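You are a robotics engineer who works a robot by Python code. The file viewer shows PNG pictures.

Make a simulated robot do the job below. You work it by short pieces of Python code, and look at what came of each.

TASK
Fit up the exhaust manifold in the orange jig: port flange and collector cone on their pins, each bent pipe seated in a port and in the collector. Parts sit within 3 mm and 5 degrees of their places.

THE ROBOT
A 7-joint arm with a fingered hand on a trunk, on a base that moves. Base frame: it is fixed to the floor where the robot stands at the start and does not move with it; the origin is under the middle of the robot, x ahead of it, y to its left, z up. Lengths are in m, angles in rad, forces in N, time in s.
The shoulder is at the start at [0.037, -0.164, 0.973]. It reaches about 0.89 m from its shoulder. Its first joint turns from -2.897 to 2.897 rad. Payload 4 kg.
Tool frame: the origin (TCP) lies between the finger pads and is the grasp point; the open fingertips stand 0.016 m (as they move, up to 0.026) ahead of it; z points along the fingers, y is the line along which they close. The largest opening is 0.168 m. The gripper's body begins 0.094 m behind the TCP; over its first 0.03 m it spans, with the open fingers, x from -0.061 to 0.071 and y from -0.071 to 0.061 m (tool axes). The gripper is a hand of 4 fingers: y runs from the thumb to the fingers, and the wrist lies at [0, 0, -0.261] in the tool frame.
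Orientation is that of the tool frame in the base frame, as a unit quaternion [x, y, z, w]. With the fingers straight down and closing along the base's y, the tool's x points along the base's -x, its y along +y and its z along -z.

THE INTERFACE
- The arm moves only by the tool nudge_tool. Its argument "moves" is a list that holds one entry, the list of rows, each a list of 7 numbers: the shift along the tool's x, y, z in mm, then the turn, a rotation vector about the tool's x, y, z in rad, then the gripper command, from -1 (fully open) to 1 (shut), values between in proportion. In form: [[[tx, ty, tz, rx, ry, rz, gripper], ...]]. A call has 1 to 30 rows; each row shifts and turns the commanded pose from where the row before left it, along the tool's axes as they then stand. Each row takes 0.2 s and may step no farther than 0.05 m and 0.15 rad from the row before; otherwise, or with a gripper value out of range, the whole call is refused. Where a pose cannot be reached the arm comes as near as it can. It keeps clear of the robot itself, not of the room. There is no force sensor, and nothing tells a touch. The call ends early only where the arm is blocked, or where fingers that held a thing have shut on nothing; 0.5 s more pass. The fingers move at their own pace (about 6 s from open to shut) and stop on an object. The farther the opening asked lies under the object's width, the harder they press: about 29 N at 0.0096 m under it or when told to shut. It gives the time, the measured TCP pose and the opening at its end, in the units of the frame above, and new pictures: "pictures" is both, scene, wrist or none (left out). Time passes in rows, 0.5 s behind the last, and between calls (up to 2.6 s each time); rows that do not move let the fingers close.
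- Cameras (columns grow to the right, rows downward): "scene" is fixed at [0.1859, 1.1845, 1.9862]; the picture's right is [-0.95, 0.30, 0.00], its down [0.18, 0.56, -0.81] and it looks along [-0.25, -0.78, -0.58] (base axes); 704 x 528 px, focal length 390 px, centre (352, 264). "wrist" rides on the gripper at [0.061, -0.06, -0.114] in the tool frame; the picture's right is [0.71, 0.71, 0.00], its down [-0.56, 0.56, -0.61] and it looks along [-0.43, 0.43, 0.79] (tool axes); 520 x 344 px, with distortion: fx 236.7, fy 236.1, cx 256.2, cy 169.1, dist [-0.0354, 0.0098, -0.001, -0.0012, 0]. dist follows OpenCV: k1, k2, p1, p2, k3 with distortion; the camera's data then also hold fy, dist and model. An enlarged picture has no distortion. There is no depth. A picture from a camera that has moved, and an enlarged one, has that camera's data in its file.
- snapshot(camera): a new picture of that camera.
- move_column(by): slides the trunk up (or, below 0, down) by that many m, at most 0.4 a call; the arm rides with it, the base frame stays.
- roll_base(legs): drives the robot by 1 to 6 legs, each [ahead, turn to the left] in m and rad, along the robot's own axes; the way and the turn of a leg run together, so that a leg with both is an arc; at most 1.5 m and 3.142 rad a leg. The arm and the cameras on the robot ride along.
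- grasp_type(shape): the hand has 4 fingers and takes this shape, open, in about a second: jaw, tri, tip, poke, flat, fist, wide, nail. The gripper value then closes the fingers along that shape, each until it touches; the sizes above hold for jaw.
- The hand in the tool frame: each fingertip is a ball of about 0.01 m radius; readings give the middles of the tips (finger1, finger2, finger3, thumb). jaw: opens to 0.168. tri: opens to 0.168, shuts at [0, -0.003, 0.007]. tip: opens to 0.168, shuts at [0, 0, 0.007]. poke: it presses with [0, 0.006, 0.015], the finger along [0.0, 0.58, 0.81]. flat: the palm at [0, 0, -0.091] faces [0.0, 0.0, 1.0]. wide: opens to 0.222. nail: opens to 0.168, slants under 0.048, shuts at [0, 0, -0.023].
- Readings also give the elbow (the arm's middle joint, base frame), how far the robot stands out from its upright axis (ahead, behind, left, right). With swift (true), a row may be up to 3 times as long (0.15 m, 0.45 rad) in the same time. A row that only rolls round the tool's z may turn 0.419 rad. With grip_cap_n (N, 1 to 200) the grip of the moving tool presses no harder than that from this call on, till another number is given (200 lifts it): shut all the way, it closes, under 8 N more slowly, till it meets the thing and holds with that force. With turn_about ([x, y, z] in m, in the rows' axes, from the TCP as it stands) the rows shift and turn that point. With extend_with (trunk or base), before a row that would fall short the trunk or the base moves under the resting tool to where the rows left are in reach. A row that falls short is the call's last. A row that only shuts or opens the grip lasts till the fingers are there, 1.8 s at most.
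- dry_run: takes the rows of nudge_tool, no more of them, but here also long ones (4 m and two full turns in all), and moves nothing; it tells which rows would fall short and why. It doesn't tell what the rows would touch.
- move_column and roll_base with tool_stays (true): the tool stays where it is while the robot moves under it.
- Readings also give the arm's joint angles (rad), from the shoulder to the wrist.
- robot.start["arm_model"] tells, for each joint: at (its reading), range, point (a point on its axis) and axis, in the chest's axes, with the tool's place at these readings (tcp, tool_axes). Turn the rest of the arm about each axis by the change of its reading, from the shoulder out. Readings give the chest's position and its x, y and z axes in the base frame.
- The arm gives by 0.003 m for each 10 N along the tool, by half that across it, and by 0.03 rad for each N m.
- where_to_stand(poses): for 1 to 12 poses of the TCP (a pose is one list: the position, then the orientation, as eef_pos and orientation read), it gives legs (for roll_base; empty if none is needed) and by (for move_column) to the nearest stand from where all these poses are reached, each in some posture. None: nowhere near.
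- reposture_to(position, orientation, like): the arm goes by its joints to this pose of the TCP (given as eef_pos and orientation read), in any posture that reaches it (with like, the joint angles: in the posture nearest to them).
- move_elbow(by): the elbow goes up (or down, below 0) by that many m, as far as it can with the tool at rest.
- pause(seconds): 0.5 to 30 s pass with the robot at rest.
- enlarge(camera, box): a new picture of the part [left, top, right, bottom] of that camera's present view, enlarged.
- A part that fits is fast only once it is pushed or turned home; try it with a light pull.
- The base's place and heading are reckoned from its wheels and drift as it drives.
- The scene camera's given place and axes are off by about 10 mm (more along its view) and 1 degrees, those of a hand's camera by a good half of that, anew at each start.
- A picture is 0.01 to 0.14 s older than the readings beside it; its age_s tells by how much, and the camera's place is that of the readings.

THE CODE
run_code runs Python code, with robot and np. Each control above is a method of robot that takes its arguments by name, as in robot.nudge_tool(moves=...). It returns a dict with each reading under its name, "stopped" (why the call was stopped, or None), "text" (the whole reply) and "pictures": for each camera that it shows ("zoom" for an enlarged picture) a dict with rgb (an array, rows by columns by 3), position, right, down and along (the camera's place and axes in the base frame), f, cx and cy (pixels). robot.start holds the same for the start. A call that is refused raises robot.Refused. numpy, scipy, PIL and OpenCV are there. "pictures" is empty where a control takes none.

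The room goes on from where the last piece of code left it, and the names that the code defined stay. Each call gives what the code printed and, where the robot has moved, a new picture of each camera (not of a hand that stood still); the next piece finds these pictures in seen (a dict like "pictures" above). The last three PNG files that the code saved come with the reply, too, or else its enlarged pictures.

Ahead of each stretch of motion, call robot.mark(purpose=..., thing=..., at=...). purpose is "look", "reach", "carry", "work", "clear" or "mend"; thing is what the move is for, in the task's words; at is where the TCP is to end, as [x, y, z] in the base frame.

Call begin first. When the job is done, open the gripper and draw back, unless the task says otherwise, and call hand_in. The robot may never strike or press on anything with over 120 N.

Request:
begin()

```text
The code runs in /workdir/runs/start0.
t: 0.0
eef_pos: [0.1915, -0.4154, 1.0884]
orientation: [0.0, 1.0, 0.0, -0.001]
width: 0.1679
shape: jaw
fingertips: [[0.0932, 0.0004, 0.0069], [-0.0001, 0.0936, 0.0073], [-0.0928, -0.0002, 0.0069], [0.0004, -0.0927, 0.0069]]
joint angles: [1.71, -0.454, 0.033, 1.538, -1.159, 1.571, -1.669]
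elbow: [0.052, -0.2054, 1.315]
trunk travel left (down, up): [-0.537, 0.053]
robot x, y, heading: [-0.0027, -0.0009, 0.001]
stands out: [0.296, 0.255, 0.267, 0.521]
chest position: [0.0006, 0.0, 1.0523]
chest axes: [[1.0, 0.0, 0.0], [0.0, 1.0, 0.0001], [0.0, -0.0001, 1.0]]
at 0 s; pictures: scene, wrist
```

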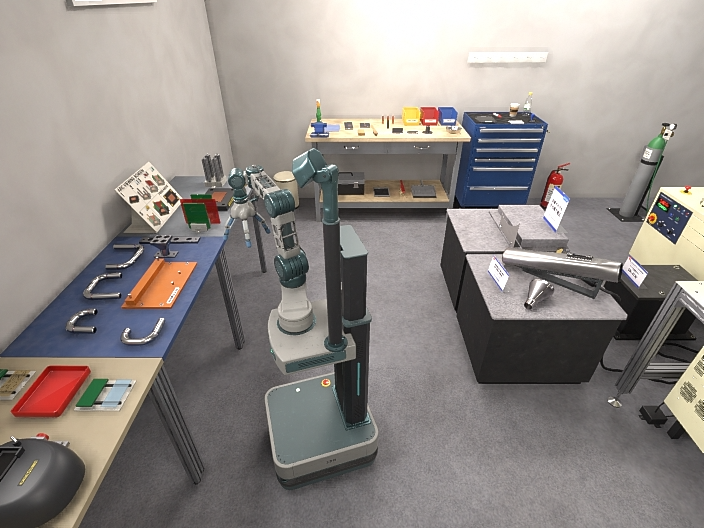

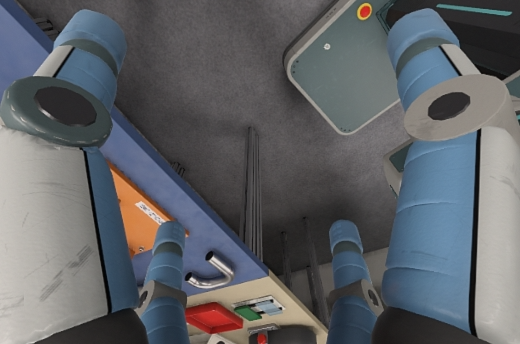

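```python
print(robot.start.keys())
print(robot.start['arm_model'])
from PIL import Image
def save(p,name):
    Image.fromarray(p['rgb']).save(name)
r=robot.enlarge(camera='scene',box=[50,220,230,355])
print(r['text']); z=r['pictures']['zoom']; print({k:v for k,v in z.items() if k!='rgb'}, z['rgb'].shape)
save(z,'a.png')
r=robot.enlarge(camera='scene',box=[470,190,670,340]); save(r['pictures']['zoom'],'b.png')
r=robot.enlarge(camera='scene',box=[110,225,220,315]); save(r['pictures']['zoom'],'c.png')
```

```text
dict_keys(['stopped', 'text', 't', 'eef_pos', 'orientation', 'width', 'shape', 'fingertips', 'joint angles', 'elbow', 'trunk travel left (down, up)', 'robot x, y, heading', 'stands out', 'chest position', 'chest axes', 'pictures', 'arm_model'])
{'at': [1.7106, -0.45448, 0.03351, 1.53729, -1.15803, 1.5708, -1.66888], 'range': [[-2.86234, 2.86234], [-2.35619, 2.35619], [-1.46608, 2.05949], [0.03491, 2.56563], [-1.46608, 1.46608], [-2.00713, 2.00713], [-3.00197, 3.00197]], 'point': [[0.06, 0.0001, -0.1597], [0.0369, -0.1643, -0.0797], [0.0369, -0.1643, 0.0001], [0.0508, -0.2068, 0.261], [0.1163, -0.4079, 0.297], [0.1908, -0.4152, 0.297], [0.1908, -0.4152, 0.227]], 'axis': [[0.0, -0.0001, -1.0], [0.0, -0.0001, -1.0], [0.9509, 0.3096, -0.0001], [0.9509, 0.3096, -0.0001], [0.0, -0.0001, -1.0], [0.0977, 0.9952, -0.0001], [0.0, -0.0001, -1.0]], 'slides': [False, False, False, False, False, False, False], 'tcp': [0.1908, -0.4153, 0.0362], 'tool_axes': [[-1.0, -0.0001, 0.0], [-0.0001, 1.0, -0.0001], [0.0, -0.0001, -1.0]]}
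3.91 times; it has an f, cx and cy of its own
{'position': array([0.1859, 1.1845, 1.9862]), 'right': array([-0.9535,  0.3015,  0.    ]), 'down': array([ 0.1757,  0.5554, -0.8128]), 'along': array([-0.2451, -0.775 , -0.5826]), 'f': 1525.5, 'cx': 1181.2, 'cy': 172.1, 'age_s': 0.058} (528, 704, 3)
at 0 s; pictures: a.png, b.png, c.png
```

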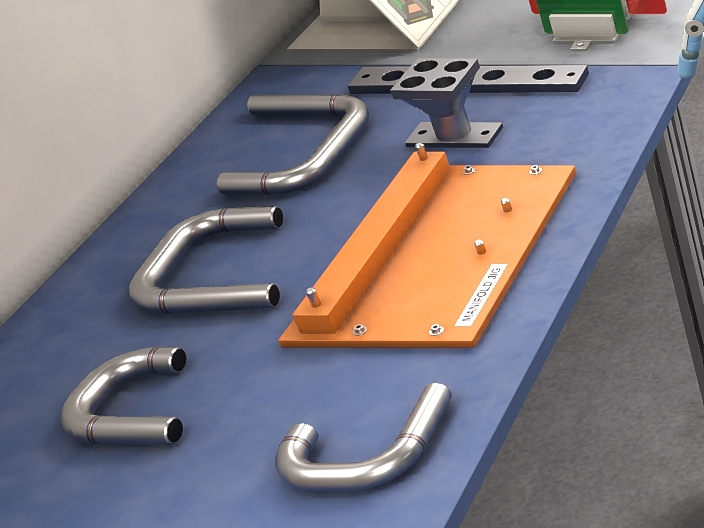

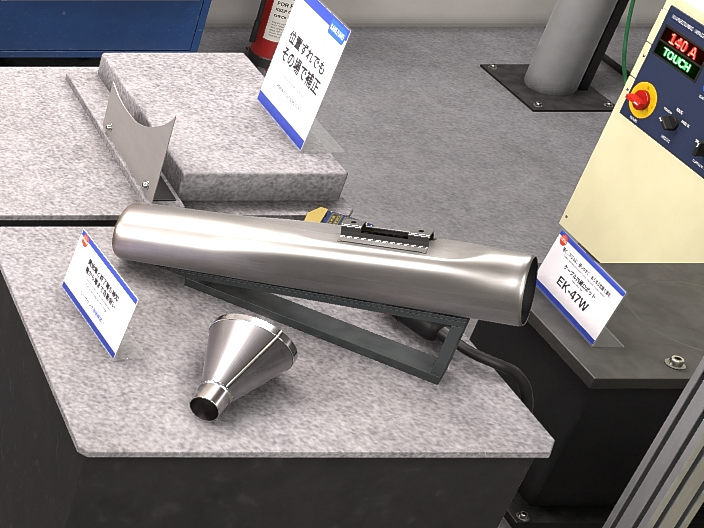

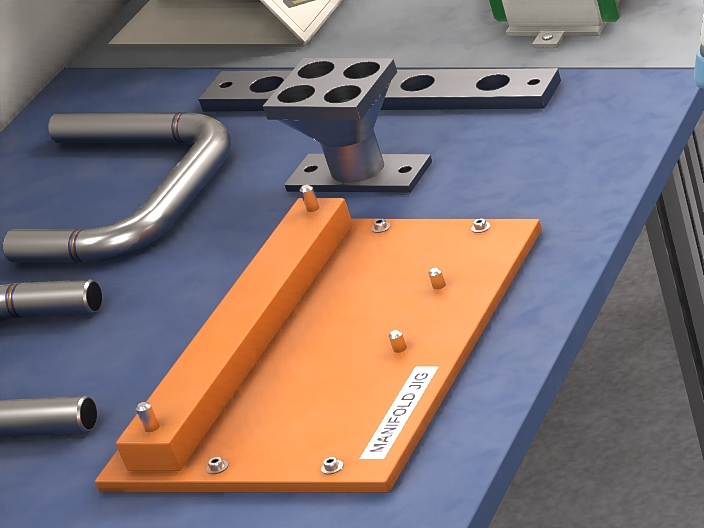

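```python
import cv2, pickle
from scipy.spatial.transform import Rotation as Rot
P={}
def zoom(cam,box,name):
    r=robot.enlarge(camera=cam,box=box); p=r['pictures']['zoom']; P[name]=p; save(p,name+'.png'); return p
P['s0']=robot.start['pictures']['scene']; P['w0']=robot.start['pictures']['wrist']
print({k:v for k,v in P['w0'].items() if k!='rgb'})
zoom('scene',[125,222,213,288],'s_fl')
zoom('scene',[55,265,175,355],'s_pipes')
p=zoom('wrist',[100,160,300,310],'w0_z')
print({k:v for k,v in p.items() if k!='rgb'},p['rgb'].shape)
```

```text
{'position': array([ 0.1316, -0.4766,  1.2023]), 'right': array([-7.079e-01,  7.063e-01, -2.000e-04]), 'down': array([0.5568, 0.5581, 0.6151]), 'along': array([ 0.4345,  0.4353, -0.7884]), 'f': 236.7, 'cx': 256.2, 'cy': 169.1, 'fy': 236.1, 'dist': array([-0.0354,  0.0098, -0.001 , -0.0012,  0.    ]), 'model': 'radial', 'age_s': 0.021}
{'position': array([ 0.1316, -0.4766,  1.2023]), 'right': array([-7.079e-01,  7.063e-01, -2.000e-04]), 'down': array([0.5568, 0.5581, 0.6151]), 'along': array([ 0.4345,  0.4353, -0.7884]), 'f': 533.6, 'cx': 389.5, 'cy': 20.4, 'age_s': 0.021} (347, 520, 3)
at 0 s; pictures: s_fl.png, s_pipes.png, w0_z.png
```

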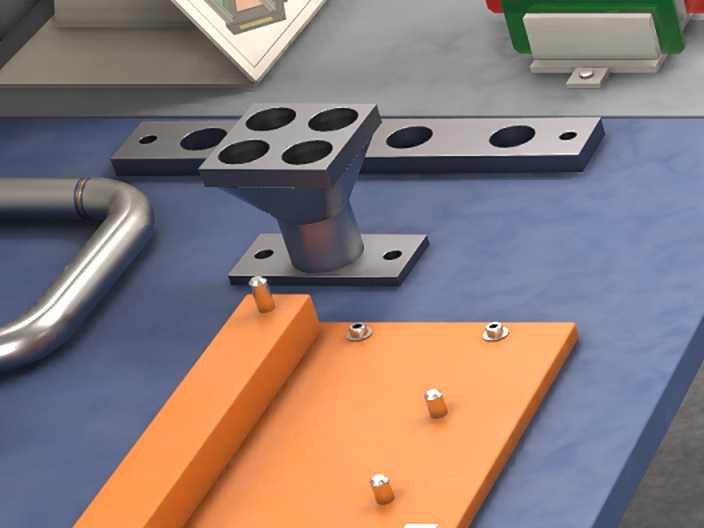

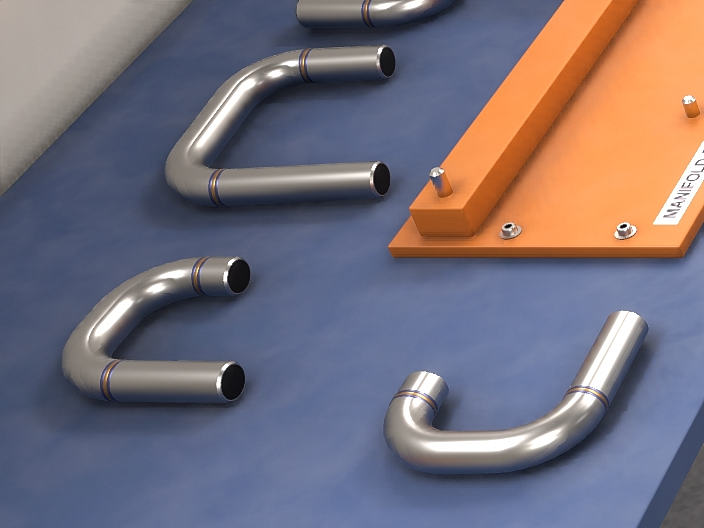

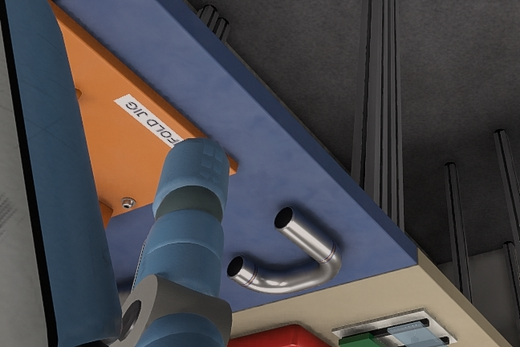

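```python
def ray(p,u,v):
    if 'dist' in p:
        K=np.array([[p['f'],0,p['cx']],[0,p['fy'],p['cy']],[0,0,1]])
        x,y=cv2.undistortPoints(np.array([[[u,v]]],float),K,np.array(p['dist']))[0,0]
    else:
        x=(u-p['cx'])/p['f']; y=(v-p['cy'])/p['f']
    d=x*np.array(p['right'])+y*np.array(p['down'])+np.array(p['along'])
    return np.array(p['position']),d/np.linalg.norm(d)
def proj(p,X):
    X=np.atleast_2d(X)-p['position']
    c=np.stack([X@p['right'],X@p['down'],X@p['along']],1)
    x=c[:,0]/c[:,2]; y=c[:,1]/c[:,2]
    if 'dist' in p:
        k1,k2,p1,p2,k3=p['dist']; r2=x*x+y*y; g=1+k1*r2+k2*r2*r2
        x,y=x*g+2*p1*x*y+p2*(r2+2*x*x), y*g+p1*(r2+2*y*y)+2*p2*x*y
    return np.stack([x*p['f']+p['cx'],y*p.get('fy',p['f'])+p['cy']],1)
def onz(p,u,v,z):
    o,d=ray(p,u,v); return o+d*(z-o[2])/d[2]
def tri(obs):
    A=np.zeros((3,3));b=np.zeros(3);rs=[]
    for p,u,v in obs:
        o,d=ray(p,u,v); M=np.eye(3)-np.outer(d,d); A+=M;b+=M@o; rs.append((o,M))
    X=np.linalg.solve(A,b)
    return X,[round(float(np.linalg.norm(M@(X-o)))*1000,1) for o,M in rs]
np.set_printoptions(precision=4,suppress=True,linewidth=150)
print(tri([(P['w0_z'],128,203),(P['s_pipes'],625,229)]))
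print(tri([(P['w0_z'],238,163),(P['s_pipes'],684,247)]))
print(tri([(P['w0_z'],284,218),(P['s_pipes'],629,325)]))
print(tri([(P['w0_z'],235,266),(P['s_pipes'],427,386)]))
print(tri([(P['w0_z'],417,265),(P['s0'],162,358)]))
```

```text
(array([ 0.6163, -0.3147,  0.8729]), [39.1, 39.1])
(array([ 0.5565, -0.2626,  0.8537]), [8.9, 8.9])
(array([ 0.5867, -0.1757,  0.8638]), [10.2, 10.2])
(array([ 0.7127, -0.1534,  0.8643]), [9.8, 9.8])
(array([0.5756, 0.0268, 0.8491]), [7.7, 7.7])
at 0 s; pictures: none, as the robot has not moved
```

```python
def ortho(p,z,xr,yr,s=1000):
    # top view: up = +x, left = +y
    xs=np.arange(xr[1],xr[0],-1/s); ys=np.arange(yr[1],yr[0],-1/s)
    X,Y=np.meshgrid(xs,ys,indexing='ij')
    uv=proj(p,np.stack([X.ravel(),Y.ravel(),np.full(X.size,z)],1)).astype(np.float32)
    im=cv2.remap(p['rgb'],uv[:,0].reshape(X.shape),uv[:,1].reshape(X.shape),cv2.INTER_LINEAR)
    return np.ascontiguousarray(im)
def grid(im,xr,yr,s=1000,st=0.1):
    for x in np.arange(np.ceil(xr[0]/st)*st,xr[1],st):
        r=int(round((xr[1]-x)*s)); cv2.line(im,(0,r),(im.shape[1],r),(0,255,0),1); cv2.putText(im,'x%.2f'%x,(2,r-2),0,0.4,(255,255,0),1)
    for y in np.arange(np.ceil(yr[0]/st)*st,yr[1],st):
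        c=int(round((yr[1]-y)*s)); cv2.line(im,(c,0),(c,im.shape[0]),(0,255,0),1); cv2.putText(im,'y%.2f'%y,(c+2,12),0,0.4,(255,255,0),1)
    return im
p=zoom('scene',[50,220,230,355],'s_all')
xr=(0.3,1.15);yr=(-0.95,0.1)
im=grid(ortho(p,0.86,xr,yr),xr,yr); Image.fromarray(im).save('o.png')
print(tri([(P['w0_z'],128,203),(P['s_pipes'],509,229)]))
```

```text
(array([ 0.6786, -0.3129,  0.8651]), [11.2, 11.2])
at 0 s; pictures: s_all.png, o.png
```

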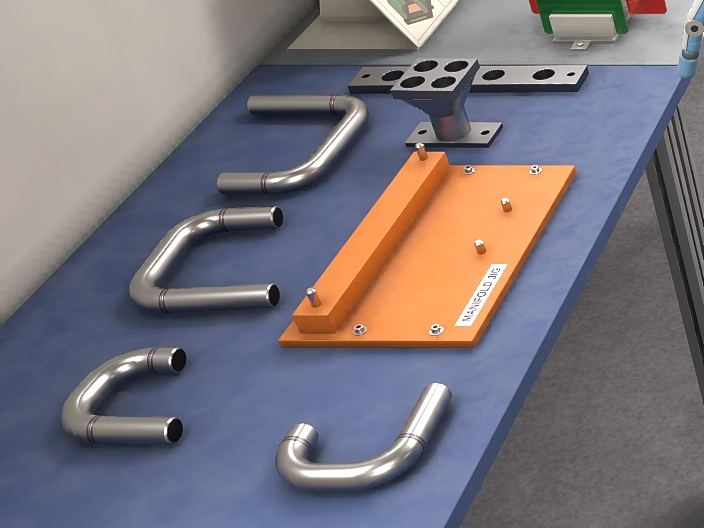

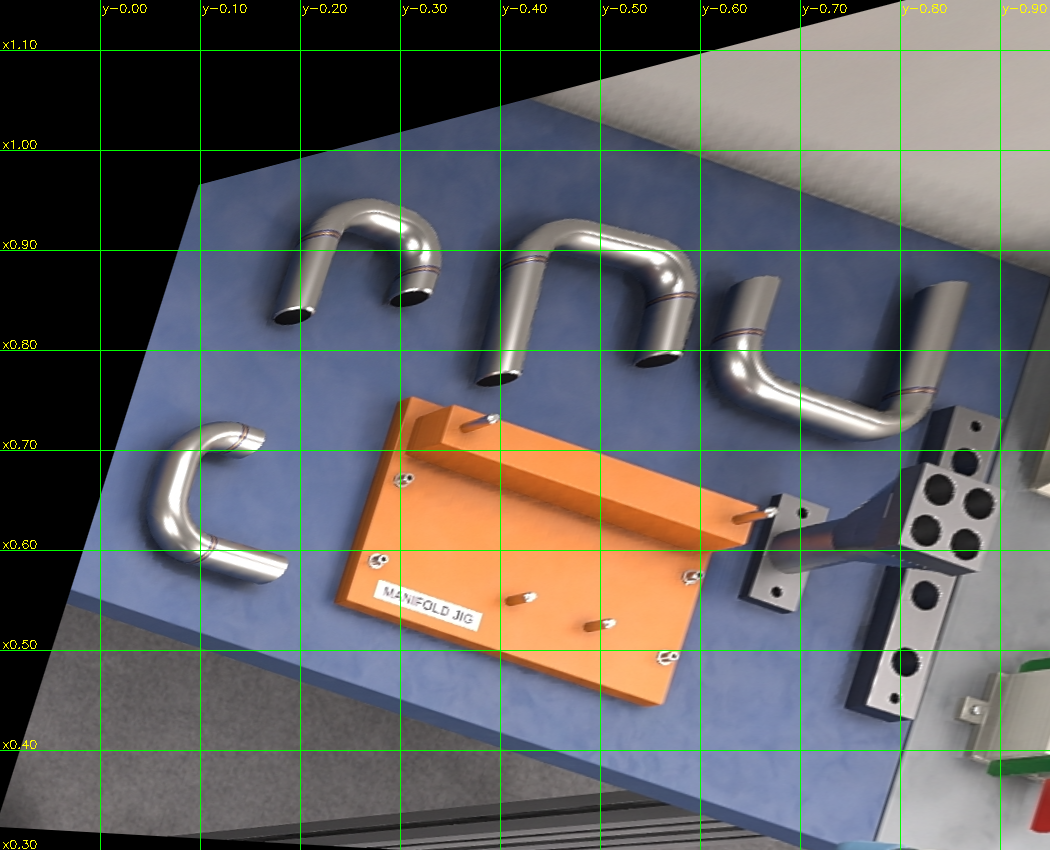

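```python
p=zoom('scene',[200,130,420,500],'s_rob')
p=zoom('scene',[240,270,400,390],'s_rob2')
p=zoom('scene',[200,140,360,270],'s_rob3')
```

```text
at 0 s; pictures: s_rob.png, s_rob2.png, s_rob3.png
```

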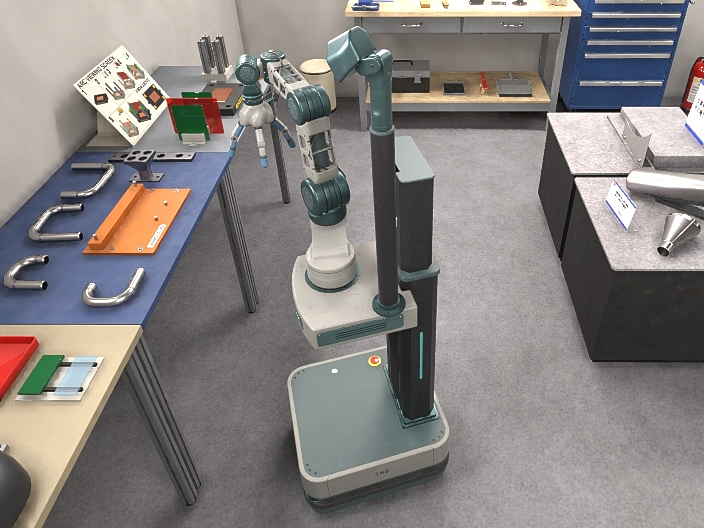

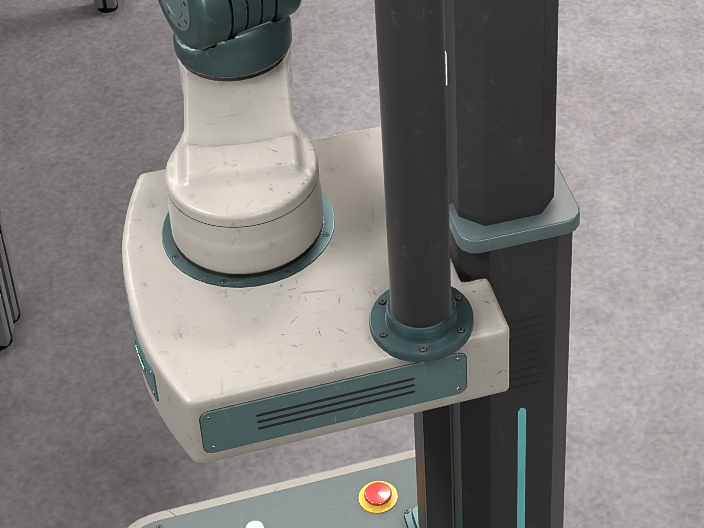

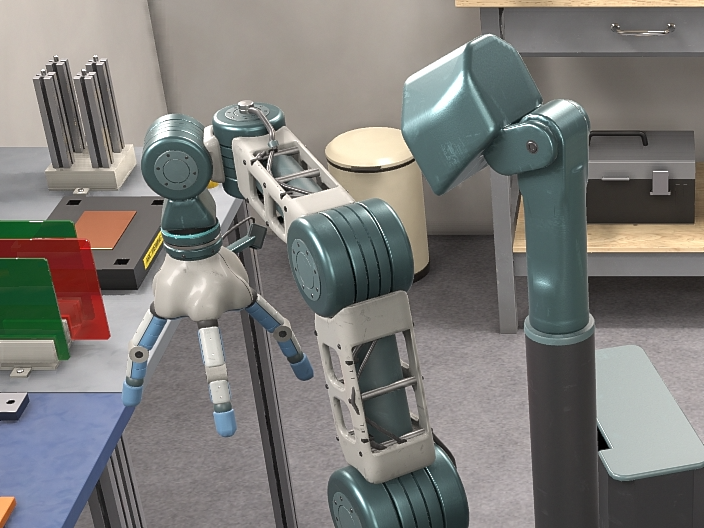

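```python
p=P['s_rob2']
for z in [0.78,0.8,0.82,0.84,0.86]: print(z,onz(p,248,226,z))
z=0.82
for uv in [(138,176),(122,250),(130,310),(168,402),(505,325)]: print(uv,onz(p,*uv,z))
p=P['s_rob']
for z in [0.2,0.25,0.3]:
    print([onz(p,*uv,z) for uv in [(288,378),(302,478),(447,440)]])
print('legs',onz(p,192,502,0),onz(p,252,312,0),onz(p,135,335,0.82),onz(p,224,180,0.82))
AM=robot.start['arm_model']
q_at=np.array(AM['at']);rng=np.array(AM['range']);pts=np.array(AM['point']);axs=np.array(AM['axis']);axs/=np.linalg.norm(axs,axis=1)[:,None]
def rodr(a,t):
    K=np.array([[0,-a[2],a[1]],[a[2],0,-a[0]],[-a[1],a[0],0]]); return np.eye(3)+np.sin(t)*K+(1-np.cos(t))*K@K
R_tool0=Rot.from_matrix(np.array(AM['tool_axes']).T).as_matrix()
def fk(q,full=False):
    R=np.eye(3);t=np.zeros(3);Ps=[];As=[]
    for i in range(7):
        Ps.append(R@pts[i]+t);As.append(R@axs[i])
        Ri=rodr(axs[i],q[i]-q_at[i]); t=t+R@(pts[i]-Ri@pts[i]); R=R@Ri
    pos=R@np.array(AM['tcp'])+t; Rt=R@R_tool0
    if full: return pos,Rt,np.array(Ps),np.array(As)
    return pos,Rt
print(fk(np.zeros(7),True))
```

```text
0.78 [ 0.0429 -0.0804  0.78  ]
0.8 [ 0.0453 -0.0595  0.8   ]
0.82 [ 0.0476 -0.0385  0.82  ]
0.84 [ 0.05   -0.0175  0.84  ]
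0.86 [0.0524 0.0035 0.86  ]
(138, 176) [ 0.139  -0.1422  0.82  ]
(122, 250) [ 0.1683 -0.0425  0.82  ]
(130, 310) [0.1716 0.0372 0.82  ]
(168, 402) [0.155 0.155 0.82 ]
(505, 325) [-0.1503  0.1583  0.82  ]
[array([ 0.2404, -0.1848,  0.2   ]), array([0.246 , 0.2064, 0.2   ]), array([-0.2422,  0.2258,  0.2   ])]
[array([ 0.2389, -0.1464,  0.25  ]), array([0.2443, 0.2338, 0.25  ]), array([-0.2302,  0.2526,  0.25  ])]
[array([ 0.2374, -0.1081,  0.3   ]), array([0.2426, 0.2612, 0.3   ]), array([-0.2182,  0.2794,  0.3   ])]
legs [0.6261 0.0654 0.    ] [ 0.3611 -0.7548 -0.    ] [0.59   0.0346 0.82  ] [ 0.3368 -0.6443  0.82  ]
(array([0.2261, 0.0004, 0.8095]), array([[-0.0003, -1.    , -0.    ],
       [ 1.    , -0.0003,  0.0003],
       [-0.0003, -0.    ,  1.    ]]), array([[ 0.06  ,  0.0001, -0.1597],
       [ 0.226 ,  0.0001, -0.0797],
       [ 0.226 ,  0.0001,  0.0001],
       [ 0.262 ,  0.0002,  0.2623],
       [ 0.226 ,  0.0003,  0.4738],
       [ 0.226 ,  0.0003,  0.5487],
       [ 0.226 ,  0.0003,  0.6187]]), array([[ 0.    , -0.0001, -1.    ],
       [-0.    , -0.0001, -1.    ],
       [-0.0001,  1.    , -0.0002],
       [-0.0001,  1.    , -0.0002],
       [ 1.    ,  0.0002,  0.    ],
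       [-0.0002,  1.    , -0.0003],
       [-0.    ,  0.0003,  1.    ]]))
at 0 s; pictures: none, as the robot has not moved
```

```python
from scipy.optimize import least_squares
def Rz(a): return Rot.from_euler('z',a).as_matrix()
def toolR(zt,ec):
    zt=np.array(zt,float);zt/=np.linalg.norm(zt);ec=np.array(ec,float);ec=ec-zt*(ec@zt);ec/=np.linalg.norm(ec);er=np.cross(zt,ec)
    return np.stack([(er+ec)/2**.5,(er-ec)/2**.5,zt],1)
def jac(q):
    pos,R,Ps,As=fk(q,True)
    return pos,R,np.vstack([np.cross(As,pos-Ps).T,As.T])
def ik(pos,R,q0,marg=0.03,it=80):
    q=np.array(q0,float); lo=rng[:,0]+marg; hi=rng[:,1]-marg
    W=np.array([1,1,1,.3,.3,.3])
    for i in range(it):
        p,Rc,J=jac(q); e=np.r_[pos-p,Rot.from_matrix(R@Rc.T).as_rotvec()]*W; J=J*W[:,None]
        if np.linalg.norm(e)<2e-4: break
        for k in range(3):
            dq=J.T@np.linalg.solve(J@J.T+(1e-4+0.02*e@e)*np.eye(6),e)
            bad=((q<=lo)&(dq<0))|((q>=hi)&(dq>0))
            if not bad.any(): break
            J=J.copy();J[:,bad]=0
        dq*=min(1,0.4/(np.abs(dq).max()+1e-9)); q=np.clip(q+dq,lo,hi)
    return q,np.linalg.norm(e)
rs=np.random.RandomState(0)
def ikall(pos,R,n=12,marg=0.05):
    out=[]
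    for i in range(n):
        q0=rng[:,0]+(rng[:,1]-rng[:,0])*(0.2+0.6*rs.rand(7)); q,e=ik(pos,R,q0,marg); out.append((e,q))
    out.sort(key=lambda a:a[0]); return out
def place_R(psi,tilt=0):
    zt=np.array([np.sin(psi)*np.cos(tilt),-np.cos(psi)*np.cos(tilt),-np.sin(tilt)]); return toolR(zt,[0,0,1])
D=[0,0,-1];d2=np.radians
poses={'fl':([0.807,-0.616,0.87],toolR(D,[0,1,0])),'co':([0.776,-0.469,0.95],toolR(D,[0,1,0])),
'p1':([0.636,0.127,0.872],toolR(D,[0,1,0])),'p2':([0.971,0.012,0.872],toolR(D,[1,0,0])),'p3':([1.016,-0.215,0.872],toolR(D,[1,0,0])),'p4':([0.922,-0.465,0.872],toolR(D,[-1,0,0])),
'RL':([0.70,-0.31,1.05],place_R(d2(-27))),'RS':([0.72,-0.28,1.02],place_R(d2(-3))),'LS':([0.72,-0.22,1.02],place_R(d2(15))),'LL':([0.70,-0.20,1.05],place_R(d2(35)))}
for st in [(0.31,-0.13,0),(0.26,0.1,0),(0.26,0.25,0)]:
  for cz in [1.05,0.95]:
    s=''
    for k,(pp,R) in poses.items():
        Rb=Rz(st[2]); o=ikall(Rb.T@(np.array(pp)-[st[0],st[1],cz]),Rb.T@R,8)
        s+=' %s %.3f'%(k,o[0][0])
    print(st,cz,s)
```

```text
(0.31, -0.13, 0) 1.05  fl 0.000 co 0.000 p1 0.000 p2 0.000 p3 0.000 p4 0.000 RL 0.075 RS 0.026 LS 0.019 LL 0.015
(0.31, -0.13, 0) 0.95  fl 0.000 co 0.000 p1 0.000 p2 0.000 p3 0.000 p4 0.000 RL 0.128 RS 0.061 LS 0.041 LL 0.097
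(0.26, 0.1, 0) 1.05  fl 0.123 co 0.030 p1 0.000 p2 0.000 p3 0.045 p4 0.094 RL 0.028 RS 0.000 LS 0.000 LL 0.000
(0.26, 0.1, 0) 0.95  fl 0.135 co 0.060 p1 0.000 p2 0.000 p3 0.062 p4 0.109 RL 0.029 RS 0.000 LS 0.000 LL 0.000
(0.26, 0.25, 0) 1.05  fl 0.217 co 0.121 p1 0.000 p2 0.000 p3 0.102 p4 0.172 RL 0.000 RS 0.000 LS 0.000 LL 0.000
(0.26, 0.25, 0) 0.95  fl 0.226 co 0.146 p1 0.000 p2 0.004 p3 0.113 p4 0.184 RL 0.000 RS 0.000 LS 0.000 LL 0.000
at 0 s; pictures: none, as the robot has not moved
```

```python
import time
last=robot.start
def pose_of(r): return np.array(r['eef_pos']),Rot.from_quat(r['orientation']).as_matrix()
def mosaic(name,nx=3,F=710,W=1660,H=1100):
    acc=np.zeros((H,W,3),np.float32);wt=np.zeros((H,W),np.float32)
    for i in range(nx):
        for j in range(nx):
            bw=520/nx*1.06;bh=344/nx*1.06
            l=i*(520-bw)/(nx-1);t=j*(344-bh)/(nx-1)
            p=robot.enlarge(camera='wrist',box=[int(l),int(t),int(l+bw),int(t+bh)])['pictures']['zoom']
            s=F/p['f'];M=np.array([[s,0,W/2-s*p['cx']],[0,s,H/2-s*p['cy']]])
            h,w=p['rgb'].shape[:2]
            m=np.minimum.outer(np.minimum(np.arange(h),np.arange(h)[::-1]),np.minimum(np.arange(w),np.arange(w)[::-1])).astype(np.float32)
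            mm=cv2.warpAffine(m,M,(W,H)); acc+=cv2.warpAffine(p['rgb'].astype(np.float32),M,(W,H),flags=cv2.INTER_CUBIC,borderMode=cv2.BORDER_REPLICATE)*mm[...,None]; wt+=mm
    q={k:p[k] for k in ['position','right','down','along']}
    q.update(f=F,cx=W/2,cy=H/2,rgb=np.clip(acc/np.maximum(wt,1e-6)[...,None],0,255).astype(np.uint8))
    q['read']={k:v for k,v in last.items() if k not in('pictures','text')}
    P[name]=q; save(q,name+'.png'); return q
t0=time.time(); q=mosaic('m0'); print(time.time()-t0)
```

```text
7.280068874359131
at 0 s; pictures: m0.png
```

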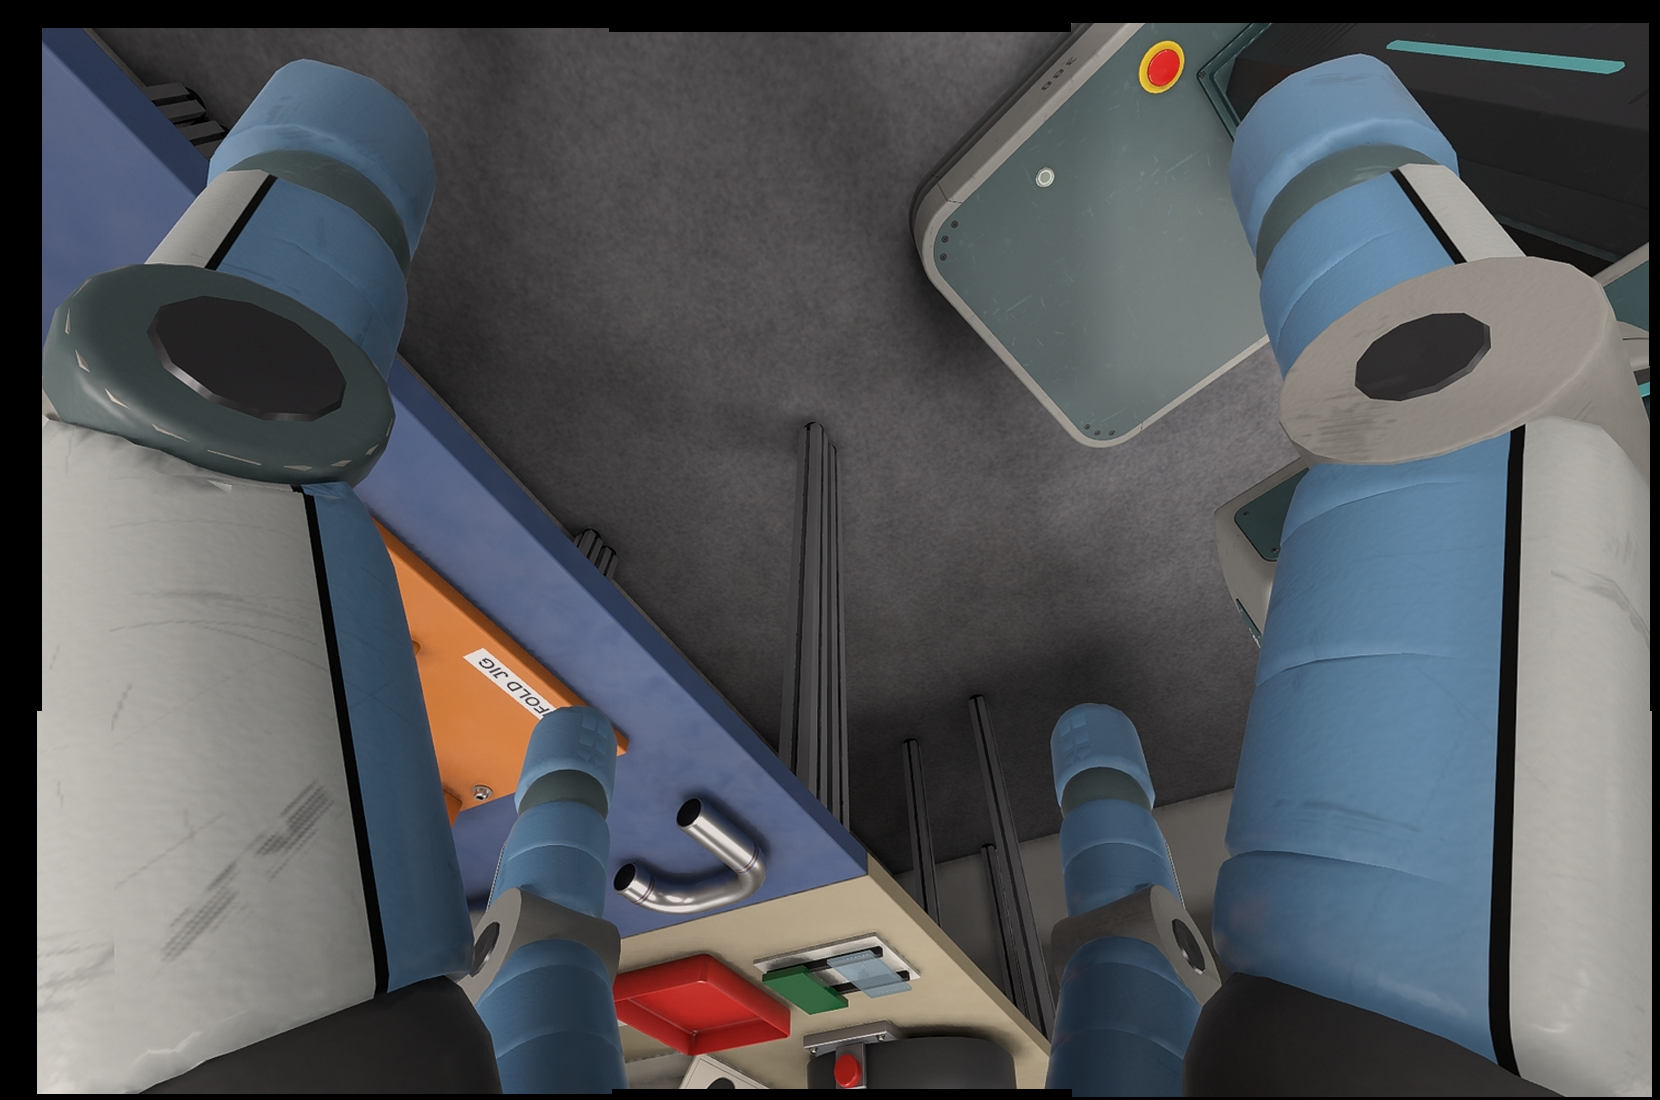

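```python
TA=d2(-17.5); RT=Rz(TA)   # table frame -> base frame
def T(X): return RT.T@np.array(X)
def B(X): return RT@np.array(X)
q=P['m0']
for z in [0.84,0.85,0.86]: print([T(onz(q,*uv,z)) for uv in [(868,876),(45,38),(400,399)]])
print('legs',T(onz(q,815,428,0)),T(onz(q,828,447,0)),T(onz(q,197,100,0)))
print('scene edge',T(onz(P['s0'],162,358,0.85)),T(onz(P['s_all'],443,527,0.85)),T(onz(P['s_all'],678,82,0.85)))
print('platform',onz(q,1215,510,0.77),onz(q,1250,640,0.77))
poses.update({'RL':([0.705,-0.315,1.06],place_R(d2(-18.5))),'RS':([0.725,-0.28,1.02],place_R(d2(9.5))),'LS':([0.725,-0.225,1.02],place_R(d2(24))),'LL':([0.705,-0.19,1.06],place_R(d2(38.5)))})
for st in [(0.29,-0.15,0),(0.29,-0.08,0),(0.29,0.0,0),(0.26,0.07,0),(0.26,0.14,0),(0.26,0.2,0)]:
  for cz in [1.10,1.05]:
    s=''
    for k,(pp,R) in poses.items():
        Rb=Rz(st[2]); o=ikall(Rb.T@(np.array(pp)-[st[0],st[1],cz]),Rb.T@R,14)
        s+=' %s %.3f'%(k,o[0][0])
    print(st,cz,s)
```

```text
[array([0.5572, 0.2235, 0.84  ]), array([ 0.5638, -0.5527,  0.84  ]), array([ 0.562 , -0.3685,  0.84  ])]
[array([0.5493, 0.2059, 0.85  ]), array([ 0.5557, -0.5489,  0.85  ]), array([ 0.5539, -0.3698,  0.85  ])]
[array([0.5413, 0.1883, 0.86  ]), array([ 0.5475, -0.5451,  0.86  ]), array([ 0.5458, -0.371 ,  0.86  ])]
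legs [0.5913 0.1442 0.    ] [0.5884 0.1919 0.    ] [ 1.1308 -0.7297  0.    ]
scene edge [0.5313 0.2036 0.85  ] [0.5328 0.1878 0.85  ] [ 0.5206 -0.6157  0.85  ]
platform [ 0.1417 -0.0634  0.77  ] [0.1841 0.0855 0.77  ]
(0.29, -0.15, 0) 1.1  fl 0.000 co 0.000 p1 0.000 p2 0.000 p3 0.000 p4 0.000 RL 0.110 RS 0.000 LS 0.000 LL 0.010
(0.29, -0.15, 0) 1.05  fl 0.000 co 0.000 p1 0.000 p2 0.000 p3 0.000 p4 0.000 RL 0.107 RS 0.027 LS 0.023 LL 0.007
(0.29, -0.08, 0) 1.1  fl 0.000 co 0.000 p1 0.000 p2 0.000 p3 0.000 p4 0.000 RL 0.053 RS 0.000 LS 0.000 LL 0.007
(0.29, -0.08, 0) 1.05  fl 0.000 co 0.000 p1 0.000 p2 0.000 p3 0.000 p4 0.000 RL 0.071 RS 0.018 LS 0.000 LL 0.000
(0.29, 0.0, 0) 1.1  fl 0.044 co 0.000 p1 0.000 p2 0.000 p3 0.000 p4 0.018 RL 0.037 RS 0.000 LS 0.000 LL 0.000
(0.29, 0.0, 0) 1.05  fl 0.046 co 0.000 p1 0.000 p2 0.000 p3 0.000 p4 0.022 RL 0.032 RS 0.000 LS 0.005 LL 0.000
(0.26, 0.07, 0) 1.1  fl 0.101 co 0.000 p1 0.000 p2 0.000 p3 0.029 p4 0.071 RL 0.001 RS 0.000 LS 0.000 LL 0.000
(0.26, 0.07, 0) 1.05  fl 0.105 co 0.011 p1 0.000 p2 0.000 p3 0.033 p4 0.077 RL 0.000 RS 0.000 LS 0.000 LL 0.000
(0.26, 0.14, 0) 1.1  fl 0.140 co 0.047 p1 0.000 p2 0.000 p3 0.053 p4 0.108 RL 0.000 RS 0.000 LS 0.000 LL 0.000
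(0.26, 0.14, 0) 1.05  fl 0.143 co 0.057 p1 0.000 p2 0.000 p3 0.057 p4 0.114 RL 0.000 RS 0.000 LS 0.000 LL 0.000
(0.26, 0.2, 0) 1.1  fl 0.182 co 0.082 p1 0.000 p2 0.000 p3 0.078 p4 0.140 RL 0.000 RS 0.000 LS 0.000 LL 0.000
(0.26, 0.2, 0) 1.05  fl 0.181 co 0.088 p1 0.000 p2 0.000 p3 0.081 p4 0.143 RL 0.000 RS 0.000 LS 0.000 LL 0.000
at 0 s; pictures: none, as the robot has not moved
```

```python
def show(r):
    global last
    last=r
    p,R=pose_of(r)
    print('stopped',r['stopped'],'t',r['t'],'T',T(p),'w',r['width'],'q',r['joint angles'],'base',r['robot x, y, heading'],'chest',r['chest position'])
robot.mark(purpose='reach',thing='port flange',at=B([0.50,-0.515,1.088]).tolist())
al=d2(45.5);Rr=0.179
r=robot.roll_base(legs=[[Rr*(al+d2(17.3)),-(al+d2(17.3))],[Rr*al,al]])
print(r['text']);show(r)
q=mosaic('m1')
```

```text
t: 5.4
eef_pos: [0.3505, -0.6353, 1.0879]
orientation: [0.13, 0.991, -0.001, -0.001]
width: 0.1679
shape: jaw
fingertips: [[0.0932, 0.0004, 0.0069], [-0.0001, 0.0936, 0.0073], [-0.0928, -0.0002, 0.0069], [0.0004, -0.0927, 0.0069]]
joint angles: [1.716, -0.464, 0.037, 1.534, -1.166, 1.571, -1.658]
elbow: [0.2661, -0.3997, 1.3126]
trunk travel left (down, up): [-0.537, 0.053]
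robot x, y, heading: [0.2759, -0.1846, -0.26]
stands out: [0.296, 0.262, 0.267, 0.52]
chest position: [0.2737, -0.1855, 1.0521]
chest axes: [[0.9658, -0.2593, -0.0001], [0.2593, 0.9658, 0.0001], [0.0001, -0.0001, 1.0]]
stopped None t 5.4 T [ 0.5253 -0.5005  1.0879] w 0.1679 q [1.716, -0.464, 0.037, 1.534, -1.166, 1.571, -1.658] base [0.2759, -0.1846, -0.26] chest [0.2737, -0.1855, 1.0521]
at 5 s; pictures: scene, wrist, m1.png
```

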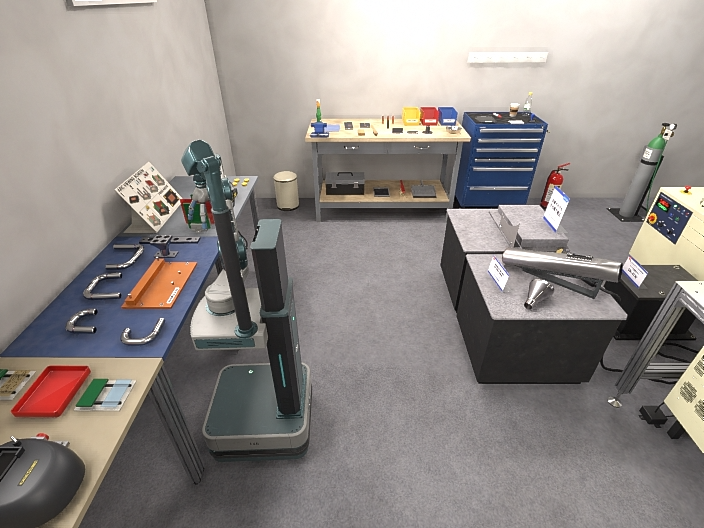

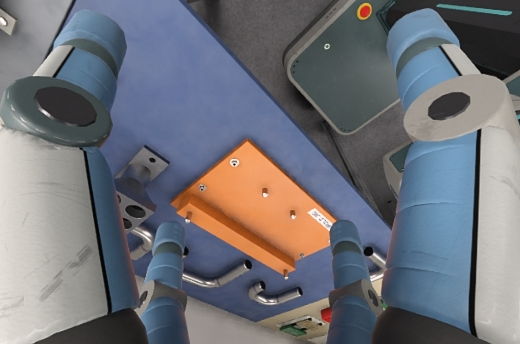

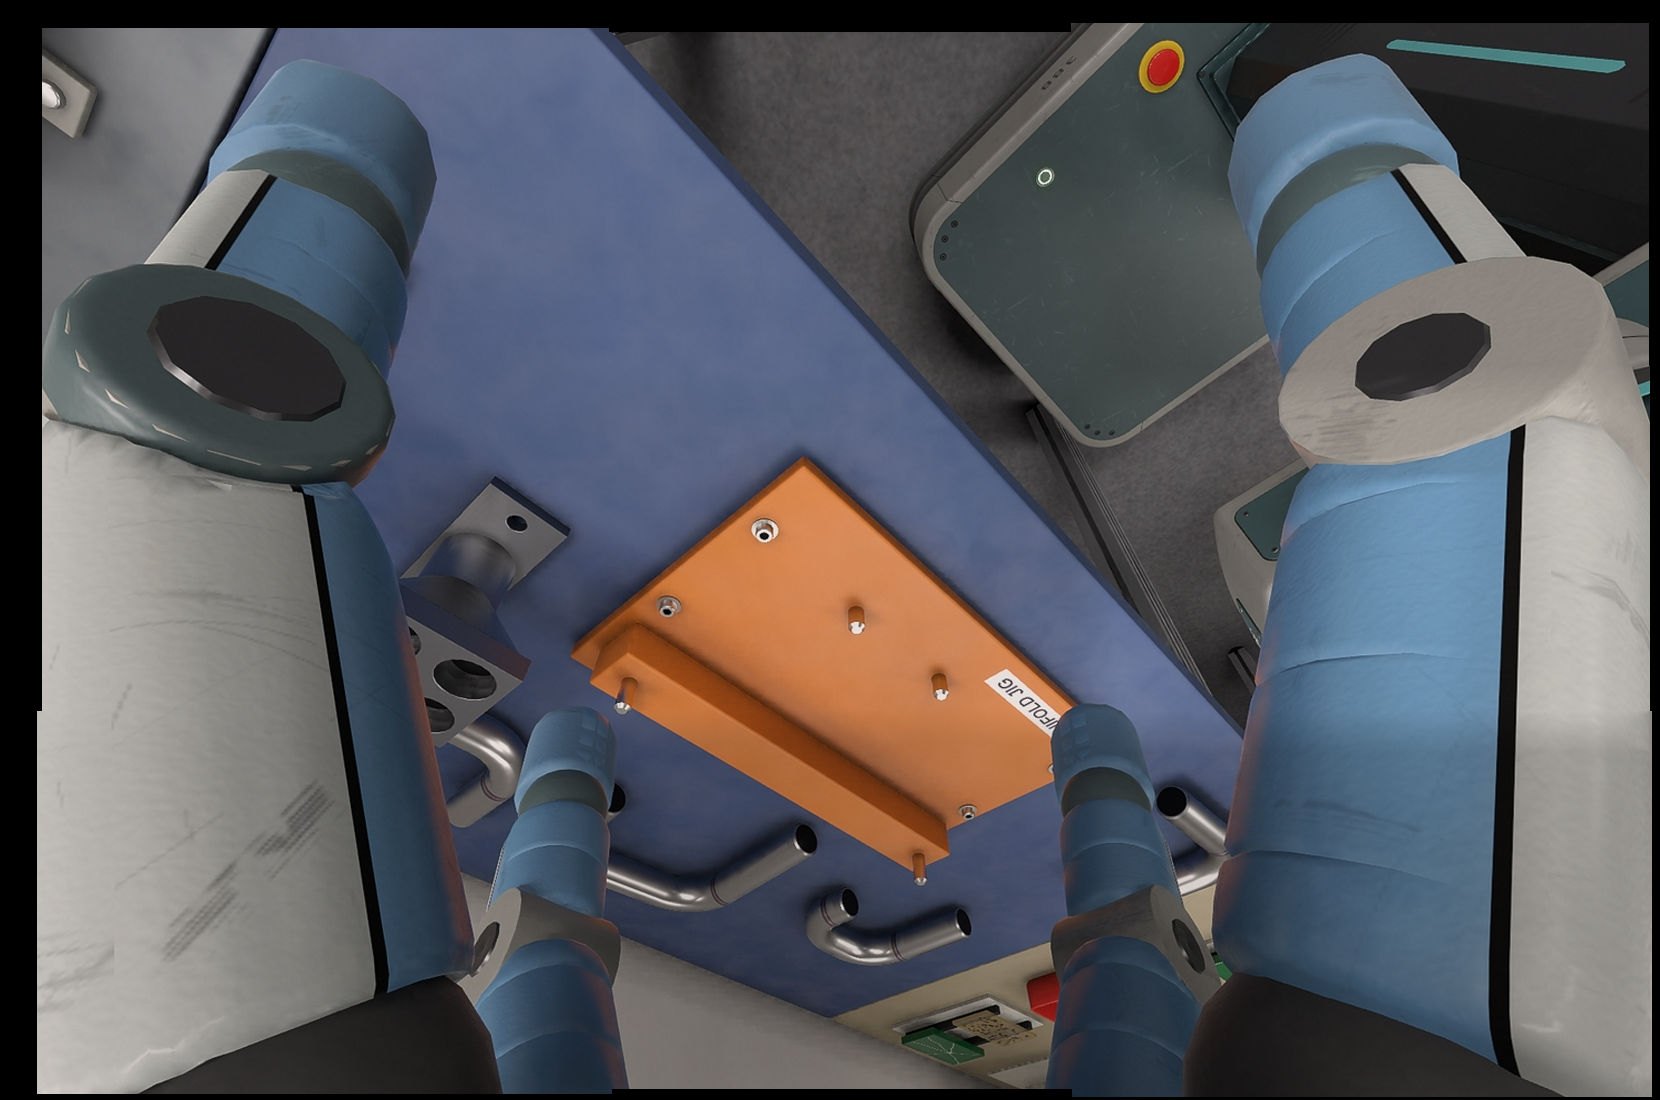

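```python
p=zoom('scene',[105,150,237,249],'s_sign')
```

```text
at 5 s; pictures: s_sign.png
```

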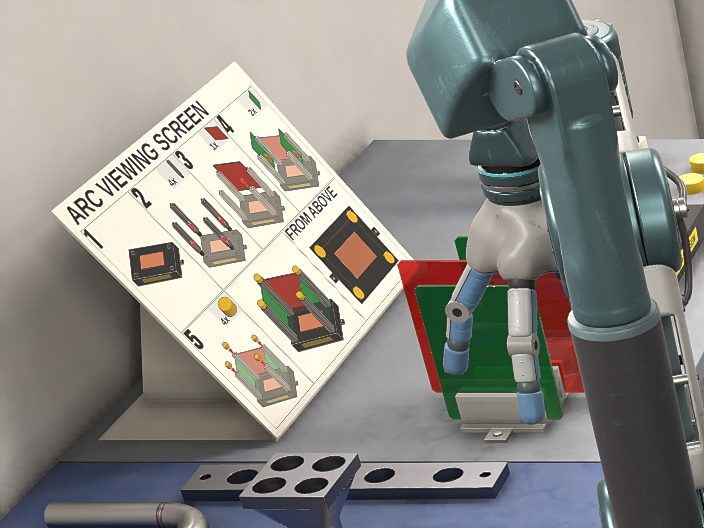

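```python
p=P['s_sign']
for nm,uv,z in [('sign corner',(277,441),0.853),('sign base',(100,440),0.853),('rack',(460,433),0.853),('rack',(547,433),0.853),('green',(450,418),0.86),('green',(560,418),0.86),('fl hole',(204,477),0.866),('fl hole',(485,475),0.866),('screw',(497,435),0.853)]:
    print(nm,T(onz(p,*uv,z)))
print('screw w',T(onz(P['m1'],50,93,0.853)))
for z in [0.95,1.0,1.03]: print(T(onz(p,415,286,z)),T(onz(p,399,261,z)))
for z in [1.05,1.1,1.15]: print(T(onz(p,52,211,z)))
print(tri([(P['m1'],765,532),(P['s_fl'],495,330)]))
print(tri([(P['m1'],967,812),(P['m0'],483,793)]))
print(tri([(P['m1'],1171,801),(P['m0'],689,812)]))
def camR(p): return Rot.from_matrix(np.stack([p['right'],p['down'],p['along']],1)).as_matrix()
for k in ['m0','m1']:
    pp,R=pose_of(P[k]['read']); print(R.T@camR(P[k]),R.T@(P[k]['position']-pp))
```

```text
sign corner [ 0.9149 -0.6982  0.853 ]
sign base [ 1.1023 -0.7004  0.853 ]
rack [ 0.7277 -0.7144  0.853 ]
rack [ 0.6355 -0.7143  0.853 ]
green [ 0.7431 -0.7338  0.86  ]
green [ 0.626  -0.7337  0.86  ]
fl hole [ 0.9477 -0.6061  0.866 ]
fl hole [ 0.6642 -0.6097  0.866 ]
screw [ 0.6872 -0.7103  0.853 ]
screw w [ 0.7277 -0.7592  0.853 ]
[ 0.8033 -0.8637  0.95  ] [ 0.8426 -0.9247  0.95  ]
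[ 0.7559 -0.7648  1.    ] [ 0.7933 -0.8229  1.    ]
[ 0.7275 -0.7055  1.03  ] [ 0.7637 -0.7618  1.03  ]
[ 1.1515 -0.8391  1.05  ]
[ 1.0804 -0.731   1.1   ]
[ 1.0094 -0.6229  1.15  ]
(array([ 0.5047, -0.585 ,  0.8558]), [11.3, 11.3])
(array([ 0.6778, -0.3187,  0.8759]), [1.2, 1.2])
(array([ 0.5822, -0.1874,  0.8769]), [1.1, 1.1])
[[ 0.7079 -0.5556 -0.4361]
 [ 0.7063  0.5582  0.4353]
 [ 0.0016 -0.6162  0.7876]] [ 0.0601 -0.0612 -0.1138]
[[ 0.7059 -0.5577 -0.4367]
 [ 0.7083  0.555   0.4362]
 [-0.0009 -0.6172  0.7868]] [ 0.0596 -0.0615 -0.113 ]
at 5 s; pictures: none, as the robot has not moved
```

```python
s2=2**-.5
_al=np.array([-0.4355,0.4355,0.7878]);_al/=np.linalg.norm(_al);_r=np.array([s2,s2,0])
RM=np.stack([_r,np.cross(_al,_r),_al],1); PM=np.array([0.0601,-0.061,-0.1136])
def gval(w): return float(np.clip(1-2*w/0.168,-1,1))
state={'g':-1.0}
def plan(wps,v=0.04,wv=0.12,blend=0.04,start=None,acc=3):
    """wps: list of (pos_base,R_base,width or None). Smooth rows with rounded corners."""
    p0,R0=start if start is not None else pose_of(last)
    ps=[p0];Rs=[R0];gs=[state['g']]
    for p,R,w in wps:
        ps.append(np.array(p,float));Rs.append(Rs[-1] if R is None else R);gs.append(gs[-1] if w is None else gval(w))
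    L=[max(np.linalg.norm(ps[i+1]-ps[i])/v,np.linalg.norm(Rot.from_matrix(Rs[i].T@Rs[i+1]).as_rotvec())/wv,1e-3) for i in range(len(wps))]
    S=np.r_[0,np.cumsum(L)]
    def at(s):
        s=np.clip(s,0,S[-1]);i=min(np.searchsorted(S,s,side='right')-1,len(L)-1);u=(s-S[i])/L[i]
        return ps[i]+(ps[i+1]-ps[i])*u,Rs[i]@Rot.from_rotvec(Rot.from_matrix(Rs[i].T@Rs[i+1]).as_rotvec()*u).as_matrix(),gs[i]+(gs[i+1]-gs[i])*u
    n=1
    while True:
        k=np.arange(n);sp=np.minimum(1,np.minimum(k+1,n-k)/acc)
        if sp.sum()>=S[-1]:break
        n+=1
    ss=np.cumsum(sp)/sp.sum()*S[-1];rows=[];pp,Rp=p0,R0;path=[]
    for s in ss:
        h=max(0,min(blend/v,s,S[-1]-s));sam=[at(s+h*x) for x in np.linspace(-1,1,9)]
        p=np.mean([a[0] for a in sam],0);R=Rot.from_matrix(np.array([a[1] for a in sam])).mean().as_matrix();g=at(s)[2]
        rows.append([*(Rp.T@(p-pp)*1000),*Rot.from_matrix(Rp.T@R).as_rotvec(),g]);pp,Rp=p,R;path.append((p,R))
    return [[float(x) for x in r] for r in rows]
def run(rows,**kw):
    for i in range(0,len(rows),30):
        r=robot.nudge_tool(moves=[rows[i:i+30]],**kw); state['g']=rows[i:i+30][-1][6]; show(r)
        if r['stopped']: print(r['text']);break
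    return r
def dry(rows):
    if len(rows)>30:
        m=[]
        k=int(np.ceil(len(rows)/30))
        for i in range(0,len(rows),k):
            p=np.zeros(3);R=np.eye(3)
            for x in rows[i:i+k]: p=p+R@np.array(x[:3]);R=R@Rot.from_rotvec(x[3:6]).as_matrix()
            m.append([*map(float,p),*map(float,Rot.from_matrix(R).as_rotvec()),x[6]])
        rows=m
    r=robot.dry_run(moves=[rows]);print(len(rows),'rows:',r['text']);return r
Rf=RT@toolR(D,[0,-1,0])
rows=plan([(B([0.835,-0.64,1.07]),Rf,None)])
r=dry(plan([(B([0.835,-0.65,1.07]),Rf,None),(B([0.835,-0.65,0.875]),Rf,None)]));print(r.keys())
```

```text
16 rows: would fall short: row 8, 9, 10 (row 8: joint 6, 7 at its end (1 is at the shoulder); short by 0.024 m and 0.052 rad; no clear posture reaches the last pose from here; it does with the base 0.1 m ahead and 0.0 to the left; it does with the tool turned by [-0.227, -0.122, 0.0] rad about the base axes; with extend_with the robot looks for a place from which the rows are in reach)
fingertips at the last pose, as now bent (base frame): [[0.518, -0.914, 0.869], [0.558, -0.789, 0.869], [0.683, -0.828, 0.869], [0.644, -0.954, 0.869]]
dict_keys(['stopped', 'text', 'would fall short', 'fingertips at the last pose, as now bent (base frame)', 'pictures'])
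at 5 s; pictures: scene, wrist
```

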